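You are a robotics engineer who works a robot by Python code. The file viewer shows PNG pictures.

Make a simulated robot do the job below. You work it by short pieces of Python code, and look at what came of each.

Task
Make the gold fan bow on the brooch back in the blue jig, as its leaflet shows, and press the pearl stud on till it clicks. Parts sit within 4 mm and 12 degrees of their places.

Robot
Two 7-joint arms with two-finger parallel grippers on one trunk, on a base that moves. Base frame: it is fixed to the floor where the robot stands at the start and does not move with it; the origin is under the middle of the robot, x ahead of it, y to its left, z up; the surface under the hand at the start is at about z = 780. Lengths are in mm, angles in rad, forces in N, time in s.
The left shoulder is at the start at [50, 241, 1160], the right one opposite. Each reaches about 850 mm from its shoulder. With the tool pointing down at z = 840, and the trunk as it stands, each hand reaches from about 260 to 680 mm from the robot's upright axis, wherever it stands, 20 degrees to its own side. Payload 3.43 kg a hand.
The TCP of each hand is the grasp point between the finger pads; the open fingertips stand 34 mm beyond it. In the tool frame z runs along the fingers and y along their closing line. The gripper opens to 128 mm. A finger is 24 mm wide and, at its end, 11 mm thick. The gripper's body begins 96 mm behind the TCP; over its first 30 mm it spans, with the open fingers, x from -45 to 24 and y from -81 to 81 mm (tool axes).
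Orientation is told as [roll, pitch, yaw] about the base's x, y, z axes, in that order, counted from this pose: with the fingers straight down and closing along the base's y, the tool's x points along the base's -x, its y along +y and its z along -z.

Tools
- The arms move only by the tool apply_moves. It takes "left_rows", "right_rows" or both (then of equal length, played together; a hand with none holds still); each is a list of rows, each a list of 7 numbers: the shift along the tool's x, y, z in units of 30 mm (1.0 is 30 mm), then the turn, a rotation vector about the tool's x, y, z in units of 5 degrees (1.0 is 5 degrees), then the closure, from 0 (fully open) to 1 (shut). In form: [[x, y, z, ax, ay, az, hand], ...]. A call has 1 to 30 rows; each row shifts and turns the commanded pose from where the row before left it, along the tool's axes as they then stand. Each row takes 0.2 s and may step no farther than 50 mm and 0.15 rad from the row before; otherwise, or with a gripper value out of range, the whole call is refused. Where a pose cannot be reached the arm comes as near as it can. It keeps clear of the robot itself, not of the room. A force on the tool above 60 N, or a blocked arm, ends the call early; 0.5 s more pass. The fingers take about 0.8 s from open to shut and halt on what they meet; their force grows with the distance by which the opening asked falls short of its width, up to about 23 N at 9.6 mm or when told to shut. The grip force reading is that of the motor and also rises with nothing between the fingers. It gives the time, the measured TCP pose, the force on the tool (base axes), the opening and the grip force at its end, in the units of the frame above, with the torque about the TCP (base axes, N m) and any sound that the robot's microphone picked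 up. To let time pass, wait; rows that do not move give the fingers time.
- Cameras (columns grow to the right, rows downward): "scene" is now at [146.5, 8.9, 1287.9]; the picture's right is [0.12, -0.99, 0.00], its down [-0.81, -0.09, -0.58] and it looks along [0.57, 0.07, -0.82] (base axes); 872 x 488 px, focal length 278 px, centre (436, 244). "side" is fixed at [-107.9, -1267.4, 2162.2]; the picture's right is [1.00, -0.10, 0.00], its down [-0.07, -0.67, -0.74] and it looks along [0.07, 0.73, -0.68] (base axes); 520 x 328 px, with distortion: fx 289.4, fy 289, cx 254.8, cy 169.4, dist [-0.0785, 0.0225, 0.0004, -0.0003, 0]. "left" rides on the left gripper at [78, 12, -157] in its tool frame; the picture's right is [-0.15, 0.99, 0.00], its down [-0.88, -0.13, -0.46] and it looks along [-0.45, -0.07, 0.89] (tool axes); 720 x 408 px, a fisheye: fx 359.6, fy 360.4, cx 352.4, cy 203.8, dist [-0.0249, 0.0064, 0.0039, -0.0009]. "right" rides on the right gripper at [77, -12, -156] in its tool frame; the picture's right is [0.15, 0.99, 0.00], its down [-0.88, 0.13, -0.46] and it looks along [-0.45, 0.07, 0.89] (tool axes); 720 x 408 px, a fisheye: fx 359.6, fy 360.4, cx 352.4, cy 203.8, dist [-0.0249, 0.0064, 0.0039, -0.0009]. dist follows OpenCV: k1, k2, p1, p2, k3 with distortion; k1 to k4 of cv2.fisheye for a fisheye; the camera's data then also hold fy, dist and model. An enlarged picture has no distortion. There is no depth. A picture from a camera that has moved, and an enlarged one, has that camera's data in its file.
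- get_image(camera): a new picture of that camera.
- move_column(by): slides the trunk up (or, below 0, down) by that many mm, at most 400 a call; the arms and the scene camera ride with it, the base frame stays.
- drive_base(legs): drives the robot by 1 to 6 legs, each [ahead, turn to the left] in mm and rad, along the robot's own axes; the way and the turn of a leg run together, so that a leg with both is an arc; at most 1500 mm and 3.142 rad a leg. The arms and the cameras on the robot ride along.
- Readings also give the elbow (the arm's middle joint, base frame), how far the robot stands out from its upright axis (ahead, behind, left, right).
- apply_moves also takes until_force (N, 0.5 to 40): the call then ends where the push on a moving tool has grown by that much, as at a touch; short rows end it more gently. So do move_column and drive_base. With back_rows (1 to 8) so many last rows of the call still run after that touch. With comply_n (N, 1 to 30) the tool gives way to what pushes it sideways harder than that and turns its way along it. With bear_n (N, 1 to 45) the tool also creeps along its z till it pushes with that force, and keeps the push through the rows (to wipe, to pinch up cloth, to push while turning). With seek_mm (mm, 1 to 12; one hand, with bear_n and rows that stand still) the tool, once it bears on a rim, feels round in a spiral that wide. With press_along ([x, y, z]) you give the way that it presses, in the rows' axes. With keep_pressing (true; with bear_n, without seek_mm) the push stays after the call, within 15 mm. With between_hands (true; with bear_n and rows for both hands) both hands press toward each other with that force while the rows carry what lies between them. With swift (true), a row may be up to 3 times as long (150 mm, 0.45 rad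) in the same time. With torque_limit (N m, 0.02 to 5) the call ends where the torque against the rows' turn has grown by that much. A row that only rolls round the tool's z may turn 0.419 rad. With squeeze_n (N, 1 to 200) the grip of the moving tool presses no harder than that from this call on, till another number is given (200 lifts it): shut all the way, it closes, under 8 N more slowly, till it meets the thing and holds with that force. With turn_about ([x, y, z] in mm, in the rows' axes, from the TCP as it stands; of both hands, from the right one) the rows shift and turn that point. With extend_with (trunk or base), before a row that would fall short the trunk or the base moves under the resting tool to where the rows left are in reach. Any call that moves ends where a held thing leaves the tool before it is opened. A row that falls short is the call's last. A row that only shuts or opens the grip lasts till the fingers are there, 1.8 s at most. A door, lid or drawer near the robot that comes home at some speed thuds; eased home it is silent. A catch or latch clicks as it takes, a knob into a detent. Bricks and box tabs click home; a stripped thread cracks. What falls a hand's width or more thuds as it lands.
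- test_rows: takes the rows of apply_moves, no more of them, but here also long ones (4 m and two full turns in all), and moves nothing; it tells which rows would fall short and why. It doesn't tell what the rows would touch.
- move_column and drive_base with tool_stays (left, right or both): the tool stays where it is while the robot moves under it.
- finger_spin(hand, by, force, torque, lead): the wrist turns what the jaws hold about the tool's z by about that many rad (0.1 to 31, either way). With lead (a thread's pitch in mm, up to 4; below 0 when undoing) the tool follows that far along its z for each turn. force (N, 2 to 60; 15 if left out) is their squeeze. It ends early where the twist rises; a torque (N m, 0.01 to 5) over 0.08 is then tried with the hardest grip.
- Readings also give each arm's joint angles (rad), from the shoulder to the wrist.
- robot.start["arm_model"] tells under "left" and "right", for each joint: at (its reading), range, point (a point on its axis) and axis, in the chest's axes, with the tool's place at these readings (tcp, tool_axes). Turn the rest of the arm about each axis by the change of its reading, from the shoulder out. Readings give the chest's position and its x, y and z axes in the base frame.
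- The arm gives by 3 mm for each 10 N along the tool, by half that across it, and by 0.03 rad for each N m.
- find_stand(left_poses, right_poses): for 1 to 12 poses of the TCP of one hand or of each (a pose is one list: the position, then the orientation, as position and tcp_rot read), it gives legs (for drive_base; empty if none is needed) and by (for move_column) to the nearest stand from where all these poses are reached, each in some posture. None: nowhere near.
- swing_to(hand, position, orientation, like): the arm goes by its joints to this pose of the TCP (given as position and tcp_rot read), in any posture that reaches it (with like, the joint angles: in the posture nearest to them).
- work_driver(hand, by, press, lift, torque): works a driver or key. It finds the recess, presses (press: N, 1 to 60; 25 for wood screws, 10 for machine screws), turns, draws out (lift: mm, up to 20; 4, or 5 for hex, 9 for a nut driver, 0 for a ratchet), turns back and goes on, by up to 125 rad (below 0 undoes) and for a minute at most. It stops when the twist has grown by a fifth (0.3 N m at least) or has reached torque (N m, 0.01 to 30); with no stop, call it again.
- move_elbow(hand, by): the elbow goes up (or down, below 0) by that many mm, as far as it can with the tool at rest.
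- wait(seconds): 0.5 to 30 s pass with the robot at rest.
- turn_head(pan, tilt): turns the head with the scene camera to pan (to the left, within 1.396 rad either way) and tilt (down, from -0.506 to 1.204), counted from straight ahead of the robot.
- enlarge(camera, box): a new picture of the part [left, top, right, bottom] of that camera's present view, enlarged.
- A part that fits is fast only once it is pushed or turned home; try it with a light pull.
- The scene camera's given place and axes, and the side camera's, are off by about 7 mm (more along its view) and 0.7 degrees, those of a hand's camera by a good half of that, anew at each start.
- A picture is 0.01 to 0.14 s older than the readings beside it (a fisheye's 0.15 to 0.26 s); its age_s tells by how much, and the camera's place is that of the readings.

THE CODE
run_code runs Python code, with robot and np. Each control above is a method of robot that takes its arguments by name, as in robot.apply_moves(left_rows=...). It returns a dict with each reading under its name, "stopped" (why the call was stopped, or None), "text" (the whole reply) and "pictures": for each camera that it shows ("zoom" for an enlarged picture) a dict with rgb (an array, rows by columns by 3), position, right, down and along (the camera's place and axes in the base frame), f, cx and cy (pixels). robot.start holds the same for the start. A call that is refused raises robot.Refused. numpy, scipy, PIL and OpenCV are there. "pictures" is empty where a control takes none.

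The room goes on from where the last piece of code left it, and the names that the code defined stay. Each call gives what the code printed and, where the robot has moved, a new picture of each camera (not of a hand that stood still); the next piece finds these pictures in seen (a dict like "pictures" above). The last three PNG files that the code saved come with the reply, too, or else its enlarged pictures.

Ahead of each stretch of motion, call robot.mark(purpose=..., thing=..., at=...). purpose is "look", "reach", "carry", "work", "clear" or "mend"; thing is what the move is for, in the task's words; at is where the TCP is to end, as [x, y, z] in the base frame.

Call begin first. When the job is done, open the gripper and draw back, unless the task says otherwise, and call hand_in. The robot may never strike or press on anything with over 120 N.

Request:
begin()

```text
The code runs in /workdir/runs/start0.
t: 0.0
left_position: [464.6, 208.7, 1040.3]
left_tcp_rot: [0.0, -0.001, 0.0]
left_ft_force: [0.4, -0.6, -0.3]
left_torque: [-0.01, -0.02, 0.01]
left_opening: 127.7
left_grip_force: 0.1
left_joint angles: [1.655, 0.744, -1.314, 1.71, -1.463, 1.871, -2.15]
left_elbow: [291.0, 438.2, 1183.6]
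right_position: [341.1, -152.6, 1119.8]
right_tcp_rot: [-0.001, 0.001, 0.001]
right_ft_force: [-1.1, 0.3, -0.4]
right_torque: [-0.02, 0.04, -0.01]
right_opening: 128.1
right_grip_force: 0.0
right_joint angles: [1.831, 0.679, -1.178, 2.007, -1.122, 1.967, -1.681]
right_elbow: [290.0, -417.5, 1232.3]
trunk travel left (down, up): [-331.0, 70.0]
robot x, y, heading: [0.1, -0.0, 0.001]
stands out: [511.0, 280.0, 505.0, 489.0]
chest position: [-0.7, 0.4, 1158.9]
chest axes: [[1.0, 0.0, 0.0], [0.0, 1.0, 0.0], [0.0, 0.0, 1.0]]
head pan, tilt: [0.115, 0.956]
at 0 s; pictures: scene, right, left, side
```

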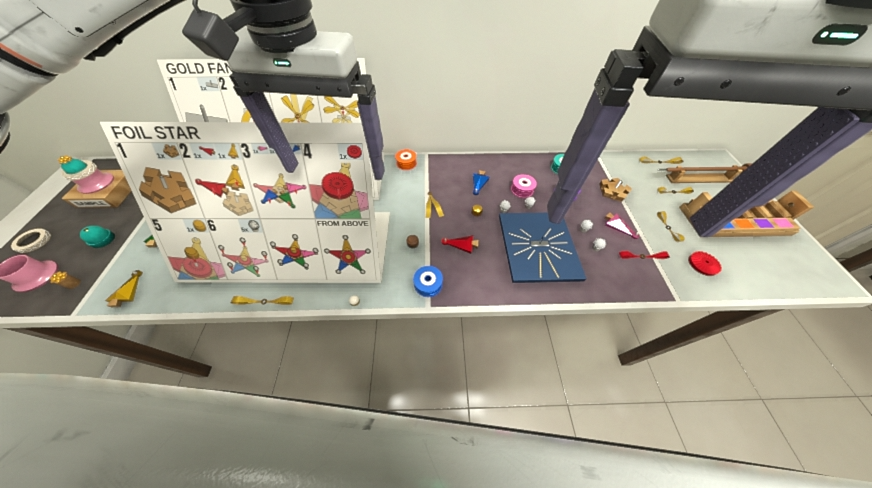

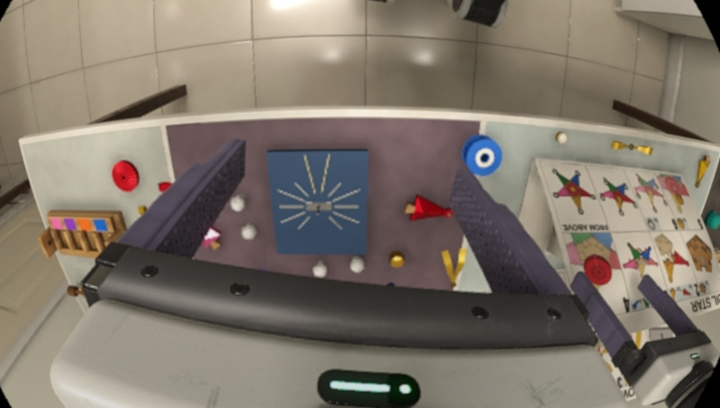

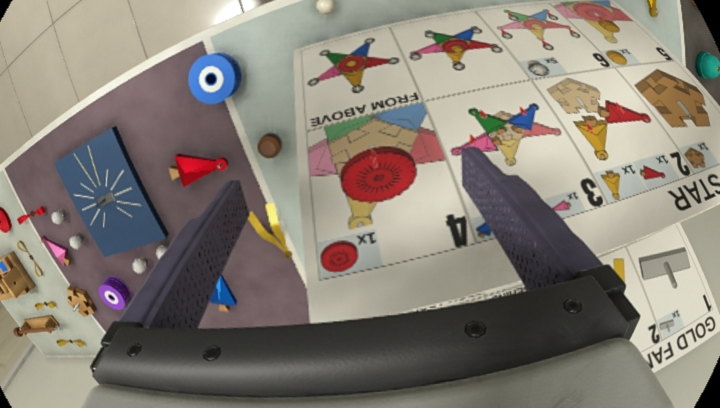

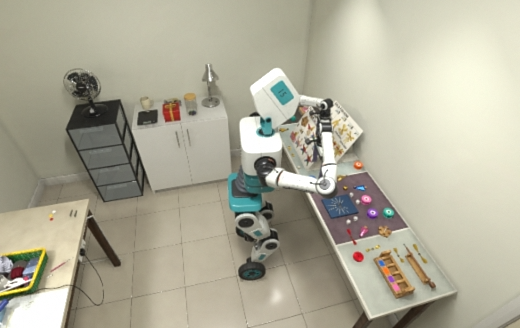

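```python
from PIL import Image
import cv2, os
def save(p,name):
    Image.fromarray(np.asarray(p['rgb']).astype(np.uint8)).save(name)
print(robot.start.keys())
for k,v in robot.start['pictures'].items():
    print(k,{a:b for a,b in v.items() if a!='rgb'})
r=robot.enlarge(camera='scene',box=[140,40,400,190]); save(r['pictures']['zoom'],'a.png'); print({a:b for a,b in r['pictures']['zoom'].items() if a!='rgb'}, r['pictures']['zoom']['rgb'].shape)
r=robot.enlarge(camera='side',box=[280,85,380,185]); save(r['pictures']['zoom'],'b.png')
r=robot.enlarge(camera='left',box=[560,200,720,400]); save(r['pictures']['zoom'],'c.png')
print(robot.start['arm_model'])
```

```text
dict_keys(['stopped', 'text', 't', 'left_position', 'left_tcp_rot', 'left_ft_force', 'left_torque', 'left_opening', 'left_grip_force', 'left_joint angles', 'left_elbow', 'right_position', 'right_tcp_rot', 'right_ft_force', 'right_torque', 'right_opening', 'right_grip_force', 'right_joint angles', 'right_elbow', 'trunk travel left (down, up)', 'robot x, y, heading', 'stands out', 'chest position', 'chest axes', 'head pan, tilt', 'pictures', 'arm_model'])
scene {'position': array([ 146.5,    8.9, 1287.9]), 'right': array([ 0.1153, -0.9933,  0.    ]), 'down': array([-0.8114, -0.0942, -0.5768]), 'along': array([ 0.573 ,  0.0665, -0.8169]), 'f': 278.5, 'cx': 436.0, 'cy': 244.0, 'age_s': 0.031}
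right {'position': array([ 262.7, -162. , 1276. ]), 'right': array([-1.470e-01,  9.891e-01, -5.000e-04]), 'down': array([0.8804, 0.1311, 0.4557]), 'along': array([ 0.4508,  0.0666, -0.8901]), 'f': 359.6, 'cx': 352.4, 'cy': 203.8, 'fy': 360.4, 'dist': array([-0.0249,  0.0064,  0.0039, -0.0009]), 'model': 'fisheye', 'age_s': 0.208}
left {'position': array([ 385.7,  219.4, 1195. ]), 'right': array([ 1.48e-01,  9.89e-01, -3.00e-04]), 'down': array([ 0.8802, -0.1316,  0.4561]), 'along': array([ 0.451 , -0.0678, -0.8899]), 'f': 359.6, 'cx': 352.4, 'cy': 203.8, 'fy': 360.4, 'dist': array([-0.0249,  0.0064,  0.0039, -0.0009]), 'model': 'fisheye', 'age_s': 0.202}
side {'position': array([ -107.9, -1267.4,  2162.2]), 'right': array([ 0.9954, -0.0961,  0.    ]), 'down': array([-0.065 , -0.6733, -0.7365]), 'along': array([ 0.0708,  0.7331, -0.6764]), 'f': 289.4, 'cx': 254.8, 'cy': 169.4, 'fy': 289.0, 'dist': array([-0.0785,  0.0225,  0.0004, -0.0003,  0.    ]), 'model': 'radial', 'age_s': 0.092}
{'position': array([ 146.5,    8.9, 1287.9]), 'right': array([ 0.1153, -0.9933,  0.    ]), 'down': array([-0.8114, -0.0942, -0.5768]), 'along': array([ 0.573 ,  0.0665, -0.8169]), 'f': 905.9, 'cx': 976.1, 'cy': 663.7, 'age_s': 0.031} (488, 872, 3)
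{'left': {'at': [1.65387, 0.74351, -1.31476, 1.70972, -1.46224, 1.87047, -2.15094], 'range': [[-1.15192, 2.96706], [-0.40143, 2.56563], [-2.56563, 2.56563], [0.03491, 2.51327], [-2.86234, 2.86234], [-2.00713, 2.00713], [-3.00197, 3.00197]], 'point': [[50.0, 176.7, 0.0], [50.0, 241.1, 0.0], [118.2, 304.1, 5.7], [290.0, 436.7, 25.1], [356.6, 371.5, 55.5], [463.5, 208.5, 115.7], [463.5, 208.4, 60.7]], 'axis': [[0.0, -1.0, 0.0], [-0.083, 0.0, 0.9966], [-0.7336, -0.6768, -0.0611], [0.2511, -0.1865, -0.9498], [-0.5238, 0.799, -0.2954], [0.8364, 0.5482, -0.0005], [0.0003, 0.0004, 1.0]], 'slides': [False, False, False, False, False, False, False], 'tcp': [463.4, 208.4, -120.3], 'tool_axes': [[-1.0, 0.0, 0.0003], [0.0, 1.0, -0.0004], [-0.0003, -0.0004, -1.0]]}, 'right': {'at': [1.83015, 0.67823, -1.17845, 2.00661, -1.1226, 1.96646, -1.68093], 'range': [[-1.15192, 2.96706], [-0.40143, 2.56563], [-2.56563, 2.56563], [0.03491, 2.51327], [-2.86234, 2.86234], [-2.00713, 2.00713], [-3.00197, 3.00197]], 'point': [[50.0, -176.8, 0.0], [50.0, -241.2, 0.0], [120.0, -299.5, 18.6], [292.6, -421.3, 72.3], [319.8, -338.5, 117.3], [340.5, -151.4, 195.9], [340.5, -151.4, 140.9]], 'axis': [[0.0, -1.0, 0.0], [0.2565, 0.0, -0.9665], [0.7526, -0.6274, 0.1997], [-0.4689, -0.2977, 0.8316], [0.1014, 0.9171, 0.3855], [-0.9939, 0.1099, 0.0], [0.0, 0.0, -1.0]], 'slides': [False, False, False, False, False, False, False], 'tcp': [340.5, -151.4, -40.1], 'tool_axes': [[-1.0, 0.0, 0.0], [0.0, 1.0, 0.0], [0.0, 0.0, -1.0]]}}
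at 0 s; pictures: a.png, b.png, c.png
```

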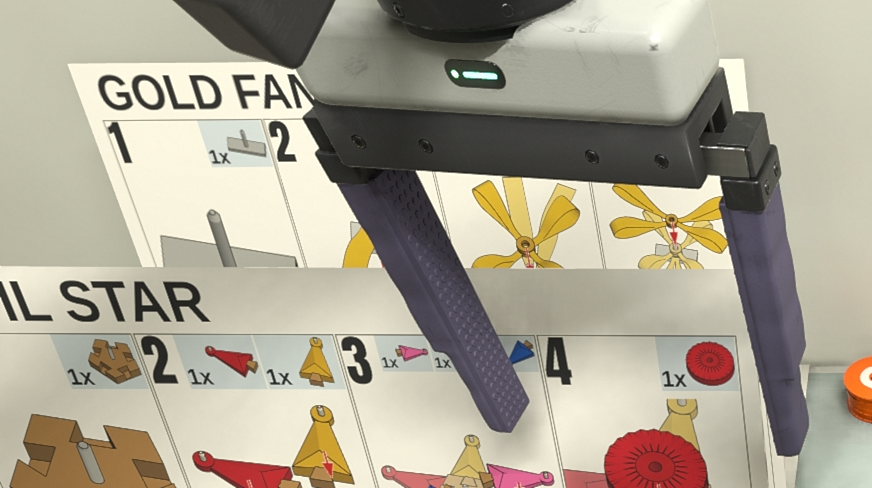

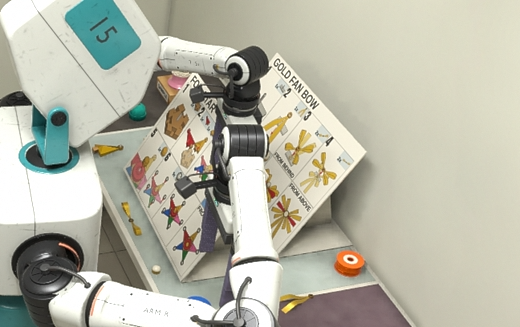

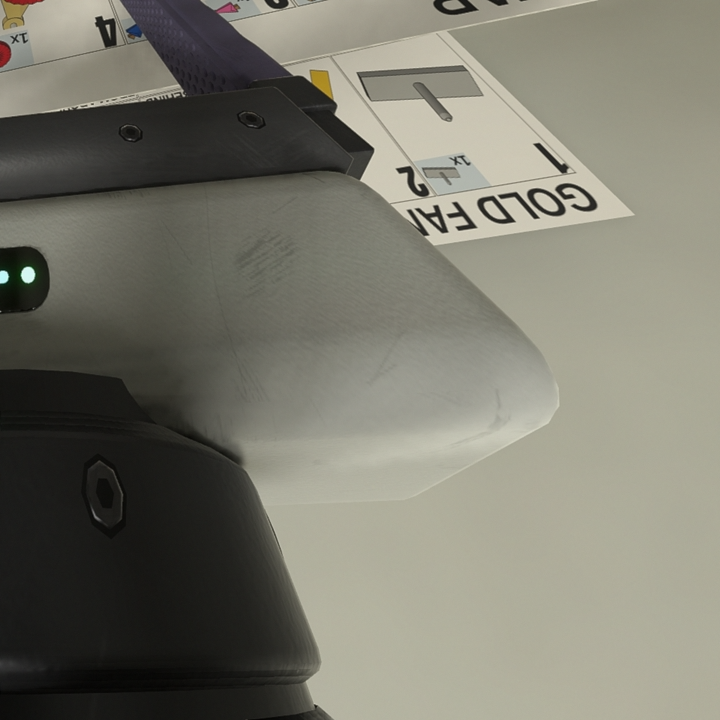

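```python
Z={}
def zoom(cam,box,name,scale=1):
    r=robot.enlarge(camera=cam,box=box); p=r['pictures']['zoom']; Z[name]=p
    im=Image.fromarray(np.asarray(p['rgb']).astype(np.uint8))
    if scale!=1: im=im.resize((int(im.width*scale),int(im.height*scale)),Image.LANCZOS)
    im.save(name+'.png'); return p
zoom('side',[315,95,370,165],'s1',2)
zoom('scene',[600,135,780,275],'s2')
zoom('scene',[400,165,620,305],'s3')
```

```text
at 0 s; pictures: s1.png, s2.png, s3.png
```

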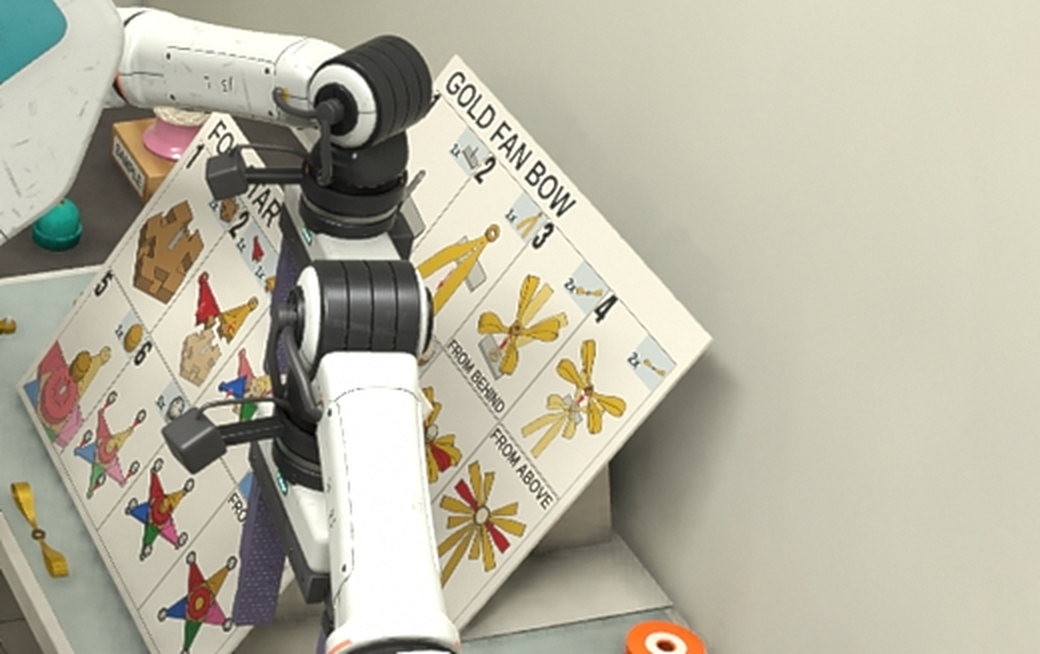

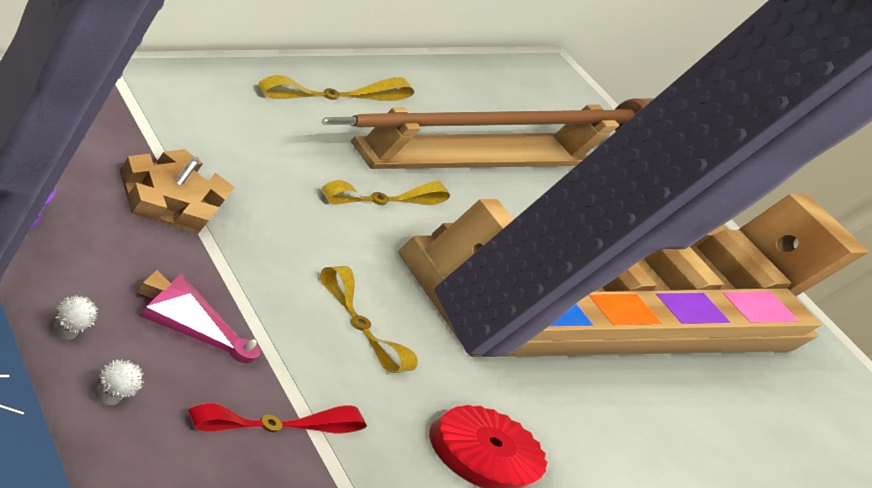

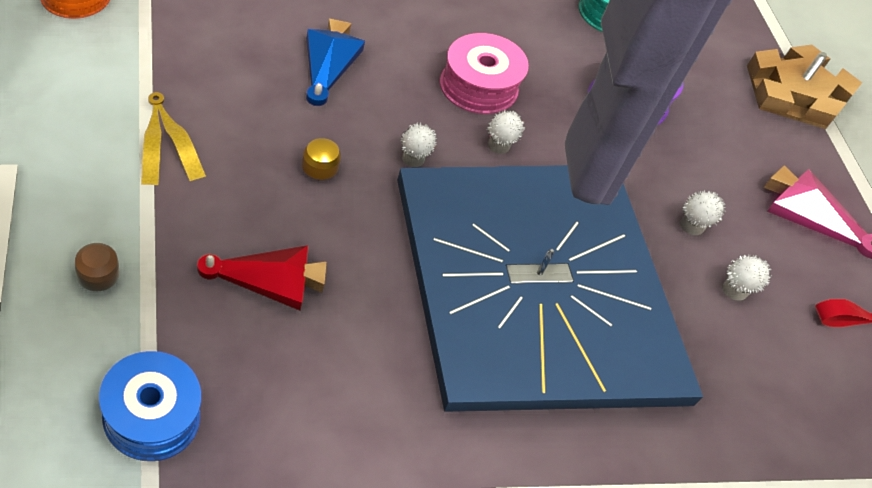

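```python
def ray(p,u,v):
    f=p['f']; fy=p.get('fy',f)
    x=(u-p['cx'])/f; y=(v-p['cy'])/fy
    m=p.get('model')
    if m=='fisheye':
        K=np.array([[f,0,p['cx']],[0,fy,p['cy']],[0,0,1.]])
        q=cv2.fisheye.undistortPoints(np.array([[[u,v]]],float),K,np.array(p['dist'],float)); x,y=q[0,0]
    elif m=='radial':
        K=np.array([[f,0,p['cx']],[0,fy,p['cy']],[0,0,1.]])
        q=cv2.undistortPoints(np.array([[[u,v]]],float),K,np.array(p['dist'],float)); x,y=q[0,0]
    d=np.array(p['along'])+x*np.array(p['right'])+y*np.array(p['down'])
    return np.array(p['position'],float),d/np.linalg.norm(d)
def onz(p,u,v,z=780):
    o,d=ray(p,u,v); return o+d*(z-o[2])/d[2]
def proj(p,P):
    P=np.atleast_2d(np.array(P,float)); q=P-np.array(p['position'])
    c=np.stack([q@np.array(p['right']),q@np.array(p['down']),q@np.array(p['along'])],1)
    f=p['f']; fy=p.get('fy',f); K=np.array([[f,0,p['cx']],[0,fy,p['cy']],[0,0,1.]])
    m=p.get('model')
    if m=='fisheye':
        return cv2.fisheye.projectPoints(c[None],np.zeros(3),np.zeros(3),K,np.array(p['dist'],float))[0][0]
    return cv2.projectPoints(c,np.zeros(3),np.zeros(3),K,np.array(p['dist'],float) if m=='radial' else None)[0][:,0]
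def tri(rs):
    A=np.zeros((3,3));b=np.zeros(3)
    for o,d in rs:
        M=np.eye(3)-np.outer(d,d);A+=M;b+=M@o
    P=np.linalg.solve(A,b)
    return P,[float(np.linalg.norm(np.cross(P-o,d))) for o,d in rs]
np.set_printoptions(precision=1,suppress=True)
S0=robot.start['pictures']
for n,k,pts in [('tails','s3',[(156,99),(150,184),(197,179)]),('jig','s3',[(400,168),(444,403),(701,396),(540,273)]),('far','s2',[(260,88),(331,94),(413,90)]),('short','s2',[(322,195),(380,198),(450,194)]),('diag','s2',[(335,268),(361,322),(402,370)]),('red','s2',[(190,420),(271,423),(366,422)])]:
    print(n,[onz(Z[k],*q) for q in pts])
for n,q in [('pearl',(354,300)),('L loop',(263,301)),('Ll',(231,301)),('Lr',(294,301)),('foil bl',(173,283)),('foil br',(377,281))]:
    print(n,onz(S0['scene'],*q))
print('foil TL',tri([ray(S0['scene'],101,122),ray(Z['s1'],217/2,113/2)]))
print('gold TL',tri([ray(S0['scene'],157,60),ray(Z['s1'],455/2,55/2)]))
print('gold TR',tri([ray(S0['scene'],365,58),ray(Z['s1'],712/2,338/2)]))
zoom('scene',[200,270,380,330],'s4')
zoom('scene',[0,140,200,320],'s5')
zoom('right',[255,140,385,270],'r1')
```

```text
tails [array([658.5,  84.7, 780. ]), array([576.8,  78.3, 780. ]), array([585. ,  46.7, 780. ])]
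jig [array([611.3, -92.4, 780. ]), array([ 429.8, -115.1,  780. ]), array([ 451.9, -265.7,  780. ]), array([ 531.4, -180.2,  780. ])]
far [array([ 857.9, -489.3,  780. ]), array([ 856.7, -544.1,  780. ]), array([ 869.6, -611.9,  780. ])]
short [array([ 735. , -497.5,  780. ]), array([ 736.7, -539. ,  780. ]), array([ 747. , -592.1,  780. ])]
diag [array([ 660.7, -482.1,  780. ]), array([ 612.3, -482.6,  780. ]), array([ 573.9, -494.5,  780. ])]
red [array([ 518.3, -348.6,  780. ]), array([ 521.8, -398. ,  780. ]), array([ 529.4, -456.9,  780. ])]
pearl [351.2 194.  780. ]
L loop [328.7 369.7 780. ]
Ll [321.5 431.7 780. ]
Lr [335.6 309.7 780. ]
foil bl [344.8 569.8 780. ]
foil br [397.  159.2 780. ]
foil TL (array([ 495. ,  594. , 1042.4]), [8.273117402274062, 8.273117402274432])
gold TL (array([ 713.4,  659.1, 1045.4]), [9.8014526480691, 9.801452648069063])
gold TR (array([ 764.4,  231.5, 1051.1]), [9.937566494806058, 9.93756649480598])
at 0 s; pictures: s4.png, s5.png, r1.png
```

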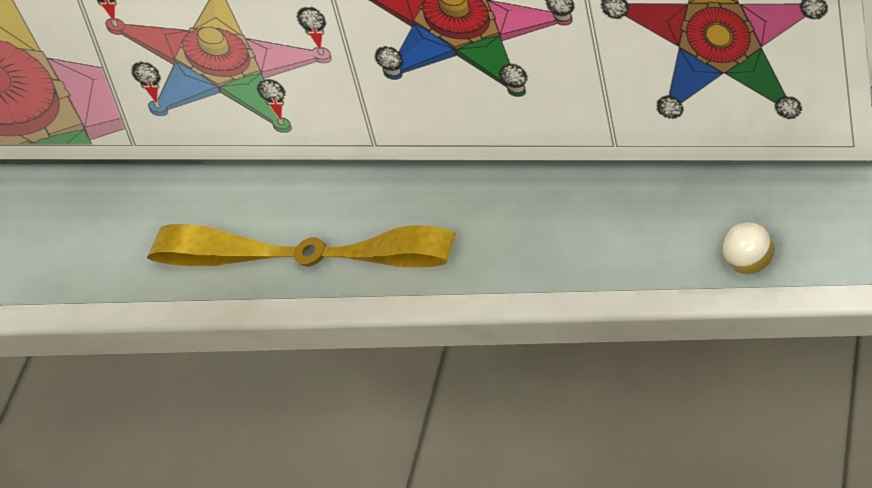

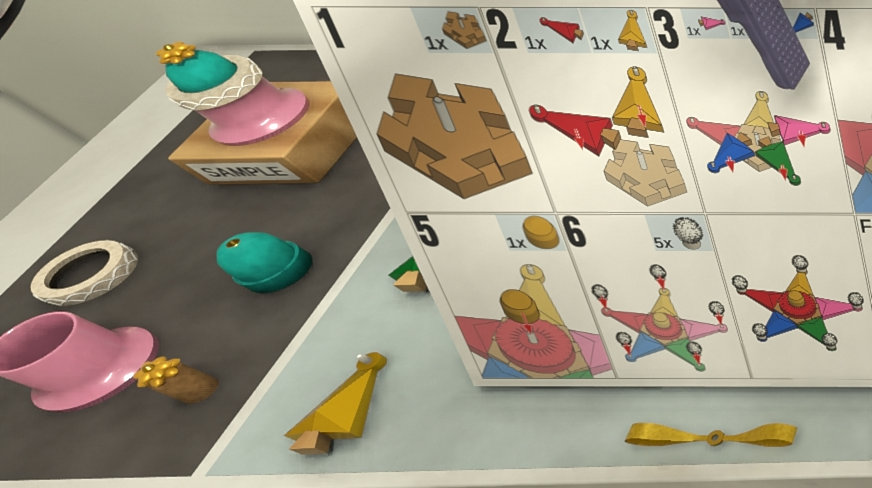

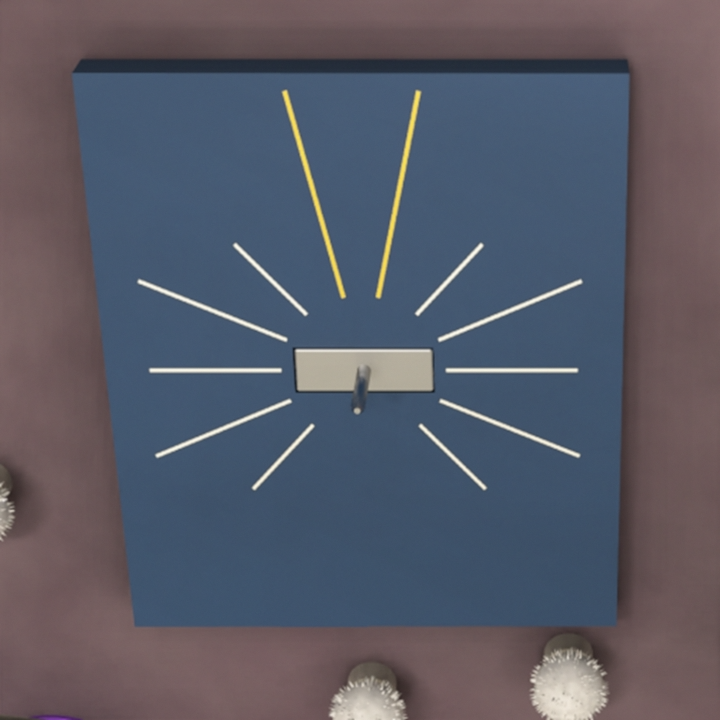

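```python
for n,q in [('front L',(2,319)),('front M',(428,311)),('front R',(868,302)),('far M',(428,152)),('far R',(729,149))]:
    print(n,onz(S0['scene'],*q))
print('far R zoom',onz(Z['s2'],563,47),onz(Z['s2'],135,51))
zoom('side',[200,150,520,328],'s1',2)
zoom('scene',[625,140,705,200],'s2')
zoom('scene',[222,280,302,320],'s3')
def fs(**k):
    try:
        r=robot.find_stand(**k); print(r['text'])
    except Exception as e: print('ref',e)
fs(right_poses=[[857,-544,815,0,0,1.68],[531,-180,850,0,0,1.3]])
fs(left_poses=[[655,85,815,0,0,0.3],[531,-180,850,0,0,0.115]])
fs(left_poses=[[655,85,815,0,0,0.3],[531,-180,850,0,0,0.115],[329,370,815,0,0,-1.45],[351,194,820,0,0,-1]],right_poses=[[857,-544,815,0,0,1.68],[531,-180,850,0,0,1.3]])
```

```text
front L [237.8 839.  780. ]
front M [345.5  47.4 780. ]
front R [ 462.4 -800.8  780. ]
far M [825.8 111.2 780. ]
far R [ 941.8 -766.2  780. ]
far R zoom [ 943.6 -760.1  780. ] [ 896.3 -399.5  780. ]
legs: [[0.0, -1.107], [503.1, 0.0], [0.0, 1.63]]
by: 0.0
legs: [[0.0, -0.785], [106.1, 0.0], [0.0, 0.524]]
by: 0.0
legs: [[0.0, -0.927], [375.0, 0.0], [0.0, 1.189]]
by: -100.0
at 0 s; pictures: scene, side, s1.png, s2.png, s3.png
```

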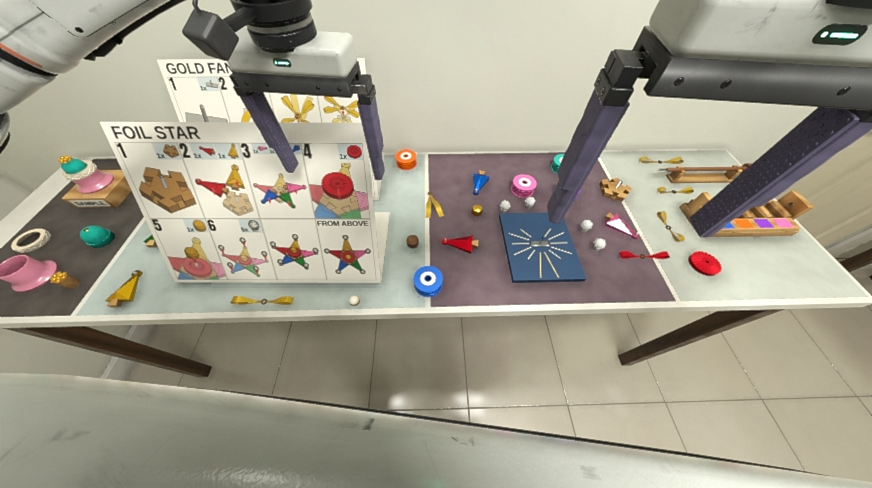

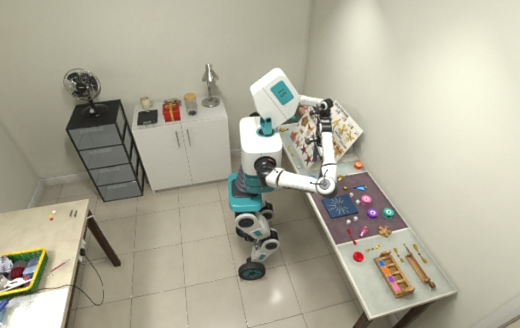

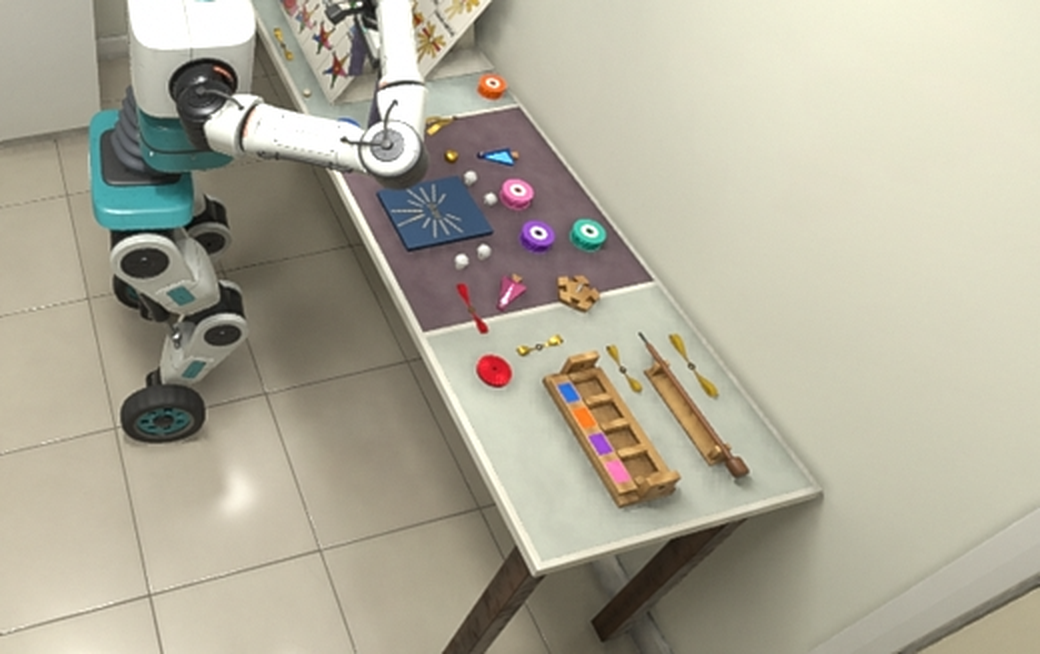

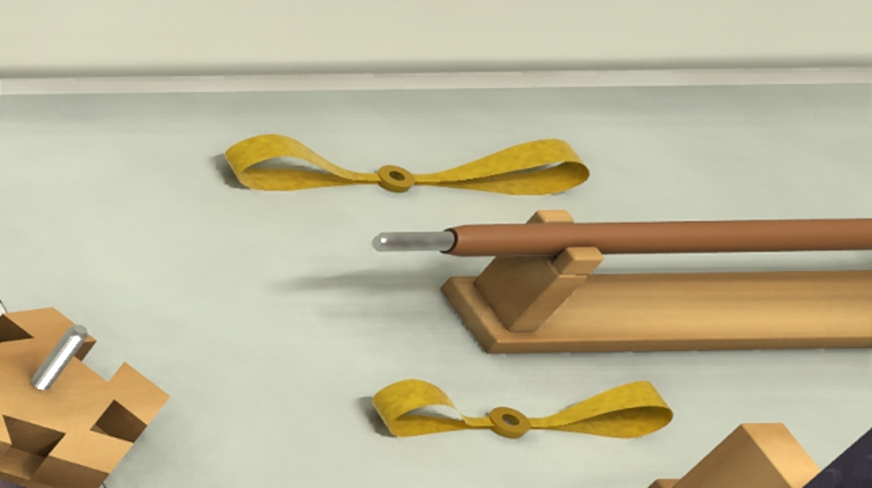

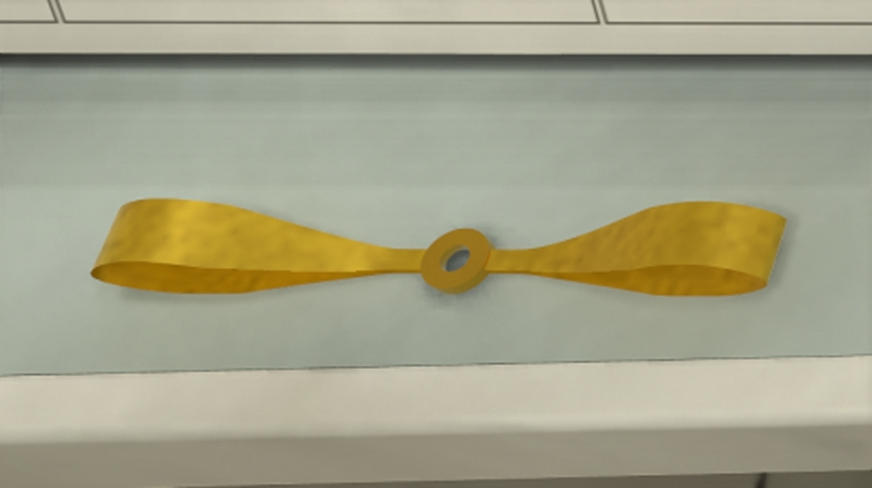

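```python
p=Z['r1']
ctr=onz(p,364,370,790); print('ctr',ctr)
for n,a,b in [('red',(150,370),(577,370)),('long1',(138,281),(579,455)),('long2',(156,456),(582,281)),('short1',(235,244),(485,489)),('short2',(254,489),(482,244)),('t1',(344,297),(285,91)),('t2',(378,297),(418,91))]:
    A=onz(p,*a,790);B=onz(p,*b,790);d=B-A
    print(n,np.degrees(np.arctan2(d[1],d[0])).round(1),np.linalg.norm(d).round(1),(A+B)/2)
for z in (650,700,750,800,850):
    print(z,[onz(Z['s1'],u/2,v/2,z) for u,v in [(91,113),(93,207),(193,205)]])
zoom('side',[365,280,445,328],'s1',2)
zoom('scene',[505,222,578,263],'s2')
zoom('scene',[398,183,471,224],'s3')
```

```text
ctr [ 521.7 -175.2  790. ]
red 98.5 122.1 [ 521.8 -175.3  790. ]
long1 74.1 135.8 [ 521.8 -175.3  790. ]
long2 122.9 136.4 [ 521.9 -175.2  790. ]
short1 49.2 104.3 [ 521.9 -175.1  790. ]
short2 147.5 104.5 [ 521.9 -175.1  790. ]
t1 -159.6 62.0 [ 470.5 -194.   790. ]
t2 176.4 62.0 [ 467.2 -171.7  790. ]
650 [array([-153.5,  340.4,  650. ]), array([-158.,   35.,  650.]), array([ 64.4,  19.4, 650. ])]
700 [array([-152. ,  287.2,  700. ]), array([-156.4,   -8.1,  700. ]), array([ 58.7, -23.2, 700. ])]
750 [array([-150.5,  234.1,  750. ]), array([-154.7,  -51.1,  750. ]), array([ 53. , -65.7, 750. ])]
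800 [array([-149. ,  180.9,  800. ]), array([-153.1,  -94.2,  800. ]), array([  47.3, -108.3,  800. ])]
850 [array([-147.5,  127.8,  850. ]), array([-151.4, -137.2,  850. ]), array([  41.6, -150.8,  850. ])]
at 0 s; pictures: s1.png, s2.png, s3.png
```

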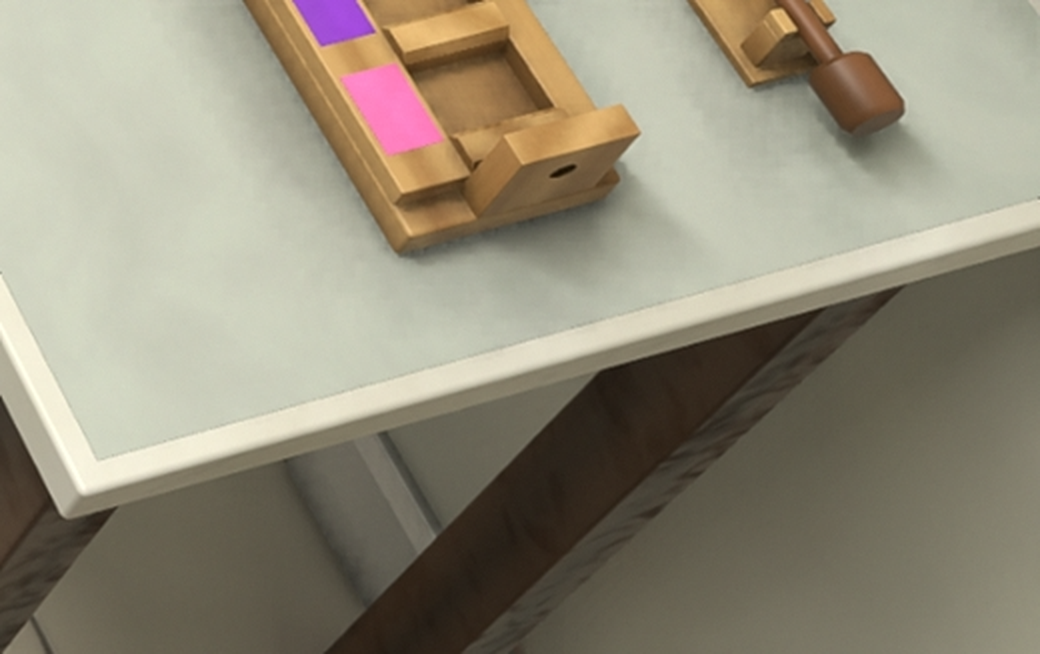

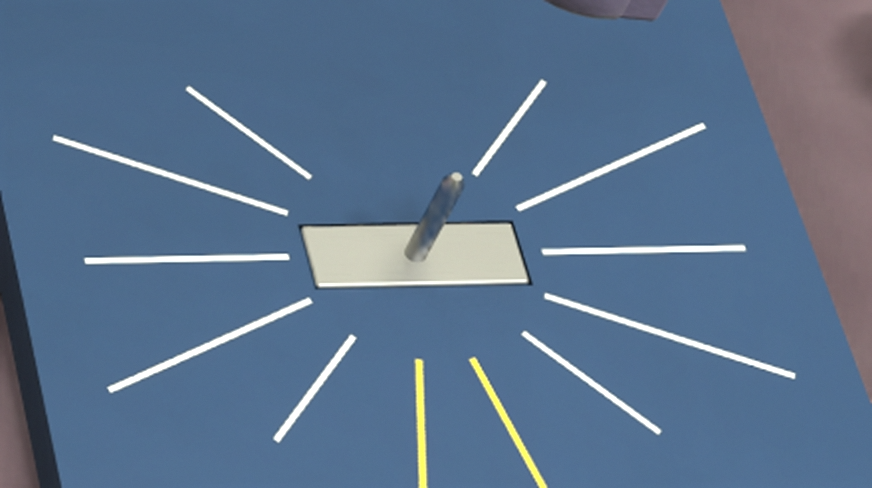

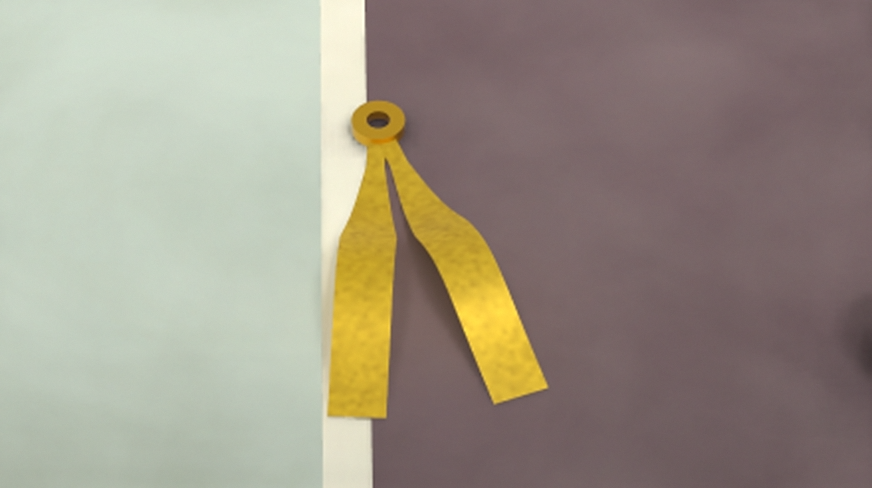

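```python
print('post base',tri([ray(Z['s2'],415,254),ray(Z['r1'],364,370)]))
print('post tip',tri([ray(Z['s2'],456,177),ray(Z['r1'],357.5,411)]))
def height(p,b,t,z0):
    B=onz(p,*b,z0); o,d=ray(p,*t); s=((B-o)[:2]@d[:2])/(d[:2]@d[:2]); return B,o+s*d
print(height(Z['s2'],(415,254),(456,177),790),height(Z['r1'],(364,370),(357.5,411),790))
print('post d',np.linalg.norm(onz(Z['s2'],405,253,790)-onz(Z['s2'],425.5,257,790)))
p=Z['s3']
print('eyelet',onz(p,378,120,784),np.linalg.norm(onz(p,351,120,784)-onz(p,405,120,784)),np.linalg.norm(onz(p,366.5,120,784)-onz(p,389.5,120,784)))
for v,a,b in [(150,368,399),(170,366,409),(200,356,429)]:
    print(onz(p,a,v,782),onz(p,b,v,782))
print(onz(p,357,417,781),onz(p,521,396,781))
p=Z['s1']
n=np.array([np.cos(.145),np.sin(.145),0])
print('skirt floor',[onz(p,u/2,v/2,0)@n for u,v in [(285,460),(368,600)]])
print('skirt top',[[onz(p,u/2,v/2,z)@n for u,v in [(358,440),(383,433)]] for z in (70,80,90,100)])
print('front corner',onz(p,80/2,496/2,780)@n, 'far corner',onz(S0['side'],457,292,780)@n)
zoom('side',[215,150,305,290],'s1',2)
zoom('side',[400,250,520,328],'s2',2)
zoom('side',[240,100,320,165],'s3',2)
```

```text
post base (array([ 519.9, -174.8,  794.4]), [0.4909664902588444, 0.490966490258673])
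post tip (array([ 519.7, -174.7,  818.3]), [0.3113524223448941, 0.3113524223448904])
(array([ 523.7, -176.3,  790. ]), array([ 523.7, -176.4,  813.8])) (array([ 521.7, -175.2,  790. ]), array([ 521.7, -174.9,  814.2]))
post d 3.6934120938987207
eyelet [655.6  84.3 784. ] 11.539778766925572 4.915090956283102
[648.4  85.6 782. ] [649.2  79.  782. ]
[642.5  85.2 782. ] [643.6  76.2 782. ]
[633.6  86.2 782. ] [635.3  70.9 782. ]
[575.1  78.2 781. ] [584.4  46.1 781. ]
skirt floor [np.float64(830.4127230405072), np.float64(833.0288713913781)]
skirt top [[np.float64(841.1071732906428), np.float64(857.32714882589)], [np.float64(835.7013585217422), np.float64(851.8438081247878)], [np.float64(830.2955437528414), np.float64(846.3604674236852)], [np.float64(824.8897289839409), np.float64(840.877126722583)]]
front corner 344.225128713602 far corner 833.0334304996336
at 0 s; pictures: s1.png, s2.png, s3.png
```

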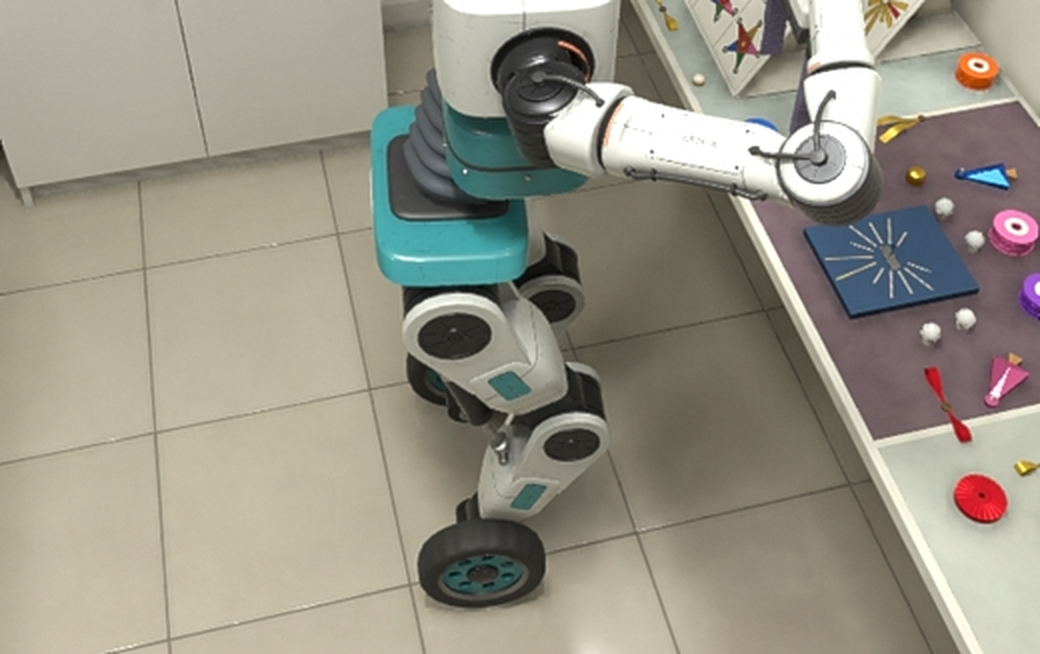

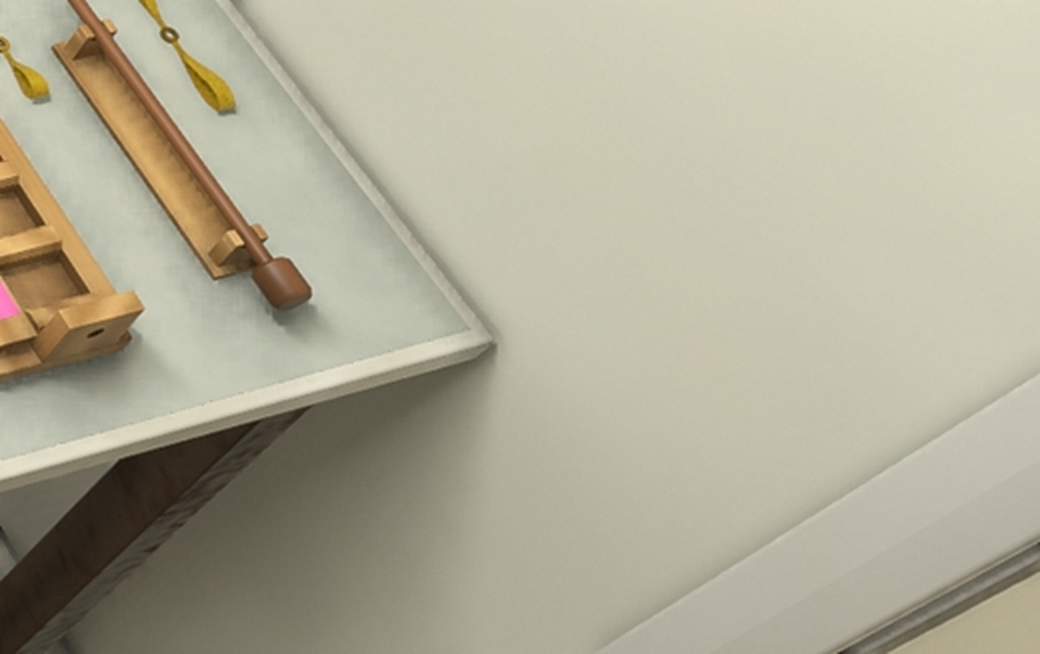

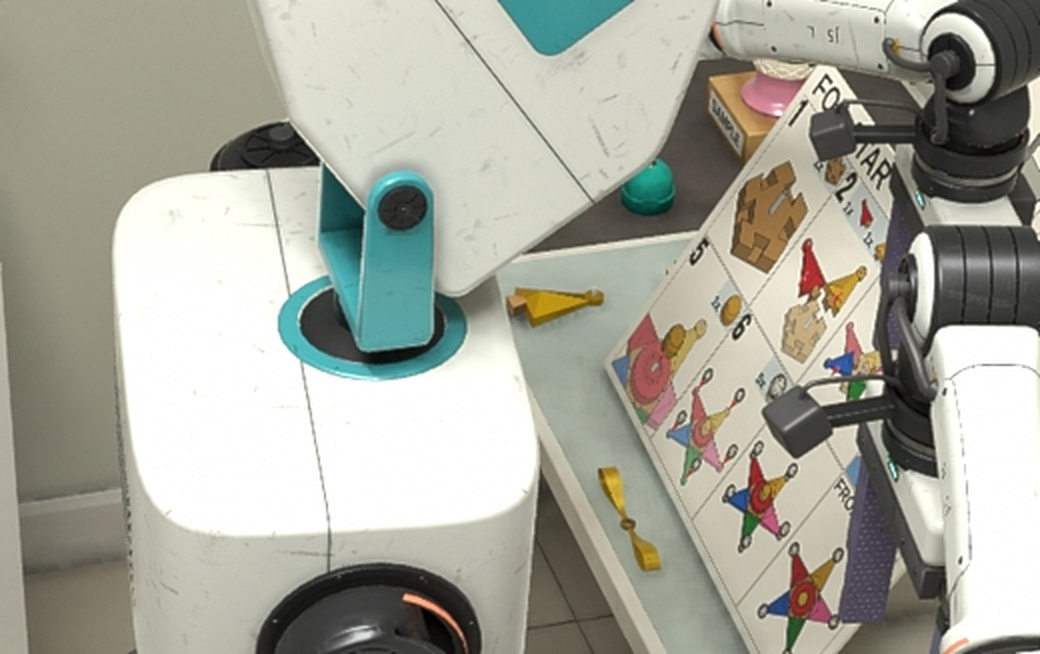

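```python
from scipy.spatial.transform import Rotation as Ro, Slerp
R0=np.diag([-1.,1,-1])
def Rm(rpy): return Ro.from_euler('xyz',rpy).as_matrix()@R0
def rpy(R): return Ro.from_matrix(R@R0).as_euler('xyz')
ST=dict(robot.start); LOG=[]
def upd(r):
    for k,v in r.items():
        if k!='pictures': ST[k]=v
    LOG.append(r); return r
def pose(h): return np.array(ST[h+'_position'],float),Rm(ST[h+'_tcp_rot'])
GR={'left':0.,'right':0.}
def clo(mm): return float(np.clip(1-mm/128.,0,1))
def curve(pts,rad=40):
    pts=[np.array(p,float) for p in pts]; out=[pts[0]]
    for i in range(1,len(pts)-1):
        a,b,c=pts[i-1],pts[i],pts[i+1]; la=np.linalg.norm(a-b); lc=np.linalg.norm(c-b)
        r_=rad[i-1] if hasattr(rad,'__len__') else rad
        A=b+(a-b)/la*min(r_,la*(.5 if i>1 else .8)); C=b+(c-b)/lc*min(r_,lc*(.5 if i<len(pts)-2 else .8))
        for s in np.linspace(0,1,20): out.append((1-s)**2*A+2*s*(1-s)*b+s*s*C)
    out.append(pts[-1]); out=np.array(out)
    s=np.r_[0,np.cumsum(np.linalg.norm(np.diff(out,axis=0),axis=1)+1e-9)]
    return out,s
def plan(h,wps,R1=None,g=None,v=150,rad=40,rot=(0,1),gr=(0,1),n=None,start=None,nmin=3):
    p0,Rs=start or pose(h); R1=Rs if R1 is None else R1
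    C,s=curve([p0]+list(wps),rad); L=s[-1]
    rv=Ro.from_matrix(Rs.T@R1).as_rotvec(); ang=np.linalg.norm(rv)
    g0=GR[h]; g1=g0 if g is None else g
    N=n or int(max(nmin,np.ceil(L/(v*.2))))
    while True:
        rows=[];p=p0;R=Rs;ok=True
        for i in range(1,N+1):
            u=i/N; w=.75*(u*u*(3-2*u))+.25*u
            q=np.array([np.interp(w*L,s,C[:,k]) for k in range(3)])
            a=np.clip((w-rot[0])/(rot[1]-rot[0]),0,1)
            Q=Rs@Ro.from_rotvec(rv*a).as_matrix()
            d=R.T@(q-p); e=Ro.from_matrix(R.T@Q).as_rotvec()
            if np.linalg.norm(d)>48 or np.linalg.norm(e)>.143: ok=False
            b=np.clip((w-gr[0])/(gr[1]-gr[0]),0,1)
            rows.append([*(d/30),*(np.degrees(e)/5),g0+(g1-g0)*b]); p,R=q,Q
        if ok or n: break
        N+=1
    return [[float(x) for x in r] for r in rows]
def show(h):
    with np.printoptions(precision=3,suppress=True):
        print(h,'t',ST['t'],'pos',ST[h+'_position'],'rot',ST[h+'_tcp_rot'],'F',ST[h+'_ft_force'],'T',ST[h+'_torque'],'open',ST[h+'_opening'],ST[h+'_grip_force'],'q',ST[h+'_joint angles'],'elb',ST[h+'_elbow'],'chest',ST['chest position'],'stop',ST['stopped'])
def run(left=None,right=None,**k):
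    a={}
    if left is not None: a['left_rows']=left; GR['left']=left[-1][6]
    if right is not None: a['right_rows']=right; GR['right']=right[-1][6]
    r=upd(robot.apply_moves(**a,**k))
    for h in ('left','right'):
        if h+'_rows' in a: show(h)
    ex=[k for k in r if k not in robot.start]
    if ex: print({k:r[k] for k in ex})
    return r
rows=plan('left',[[470,215,1120],[545,330,1122]],Rm([0,0,.135]),g=clo(32),rad=30,rot=(.3,1))
print(len(rows),robot.test_rows(left_rows=rows)['text'])
robot.mark(purpose='look',thing='gold fan bow leaflet',at=[545,330,1122])
r=run(left=rows); print(r['text'])
```

```text
7 every row is in reach
left t 1.9 pos [544.7, 328.2, 1121.0] rot [-0.003, 0.005, 0.131] F [0.1, 0.6, 0.7] T [-0.01, -0.01, 0.0] open 31.7 0.0 q [1.997, 0.709, -1.658, 1.108, -1.358, 1.885, -2.588] elb [279.0, 426.8, 1259.7] chest [-0.8, 0.5, 1158.9] stop None
{"left joints allow a turn about the tool's z of": [0.349, -5.585]}
t: 1.9
left_position: [544.7, 328.2, 1121.0]
left_tcp_rot: [-0.003, 0.005, 0.131]
left_ft_force: [0.1, 0.6, 0.7]
left_torque: [-0.01, -0.01, 0.0]
left_opening: 31.7
left_grip_force: 0.0
left_joint angles: [1.997, 0.709, -1.658, 1.108, -1.358, 1.885, -2.588]
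left_elbow: [279.0, 426.8, 1259.7]
right_position: [341.0, -152.5, 1119.8]
right_tcp_rot: [-0.001, 0.001, 0.001]
right_ft_force: [-0.3, 0.3, -0.8]
right_torque: [-0.02, -0.01, 0.03]
right_opening: 128.1
right_grip_force: 0.0
right_joint angles: [1.831, 0.679, -1.178, 2.007, -1.122, 1.967, -1.681]
right_elbow: [290.0, -417.5, 1232.3]
left joints allow a turn about the tool's z of: [0.349, -5.585]
trunk travel left (down, up): [-331.0, 70.0]
robot x, y, heading: [0.1, -0.0, 0.001]
stands out: [591.0, 280.0, 488.0, 489.0]
chest position: [-0.8, 0.5, 1158.9]
chest axes: [[1.0, 0.0, 0.0001], [0.0, 1.0, -0.0002], [-0.0001, 0.0002, 1.0]]
head pan, tilt: [0.115, 0.956]
at 2 s; pictures: scene, left, side
```

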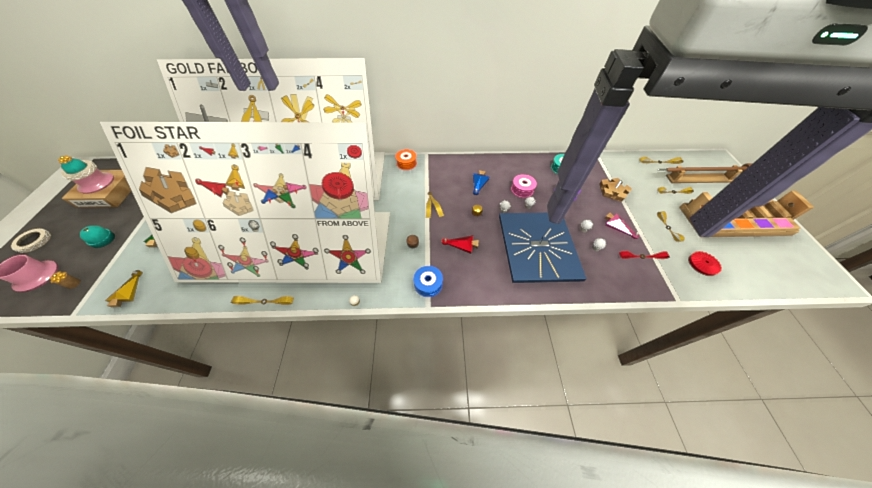

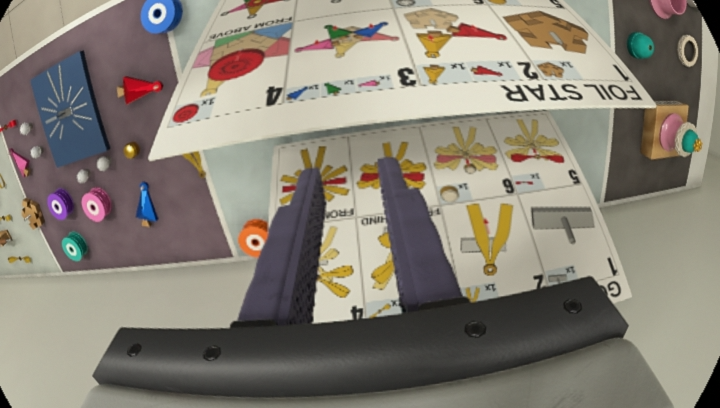

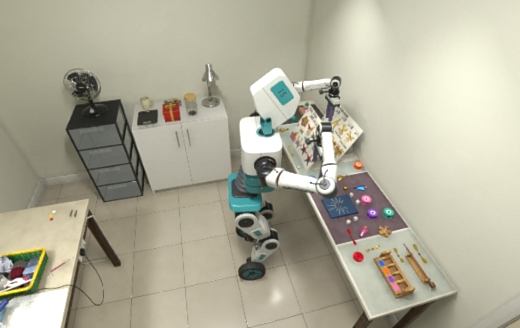

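```python
_zoom=zoom
def zoom(cam,box,name,scale=1,flip=False):
    p=_zoom(cam,[int(round(b)) for b in box],name,scale)
    if cam in('left','right'): p['tool']=pose(cam); p['open']=ST[cam+'_opening']
    p['cam']=cam
    if flip: Image.open(name+'.png').rotate(180).save(name+'.png')
    return p
zoom('left',[420,90,600,270],'l1',1.5,True)
zoom('left',[265,105,435,275],'l2',1.5,True)
zoom('scene',[262,68,372,130],'l3',1.3)
```

```text
at 2 s; pictures: l1.png, l2.png, l3.png
```

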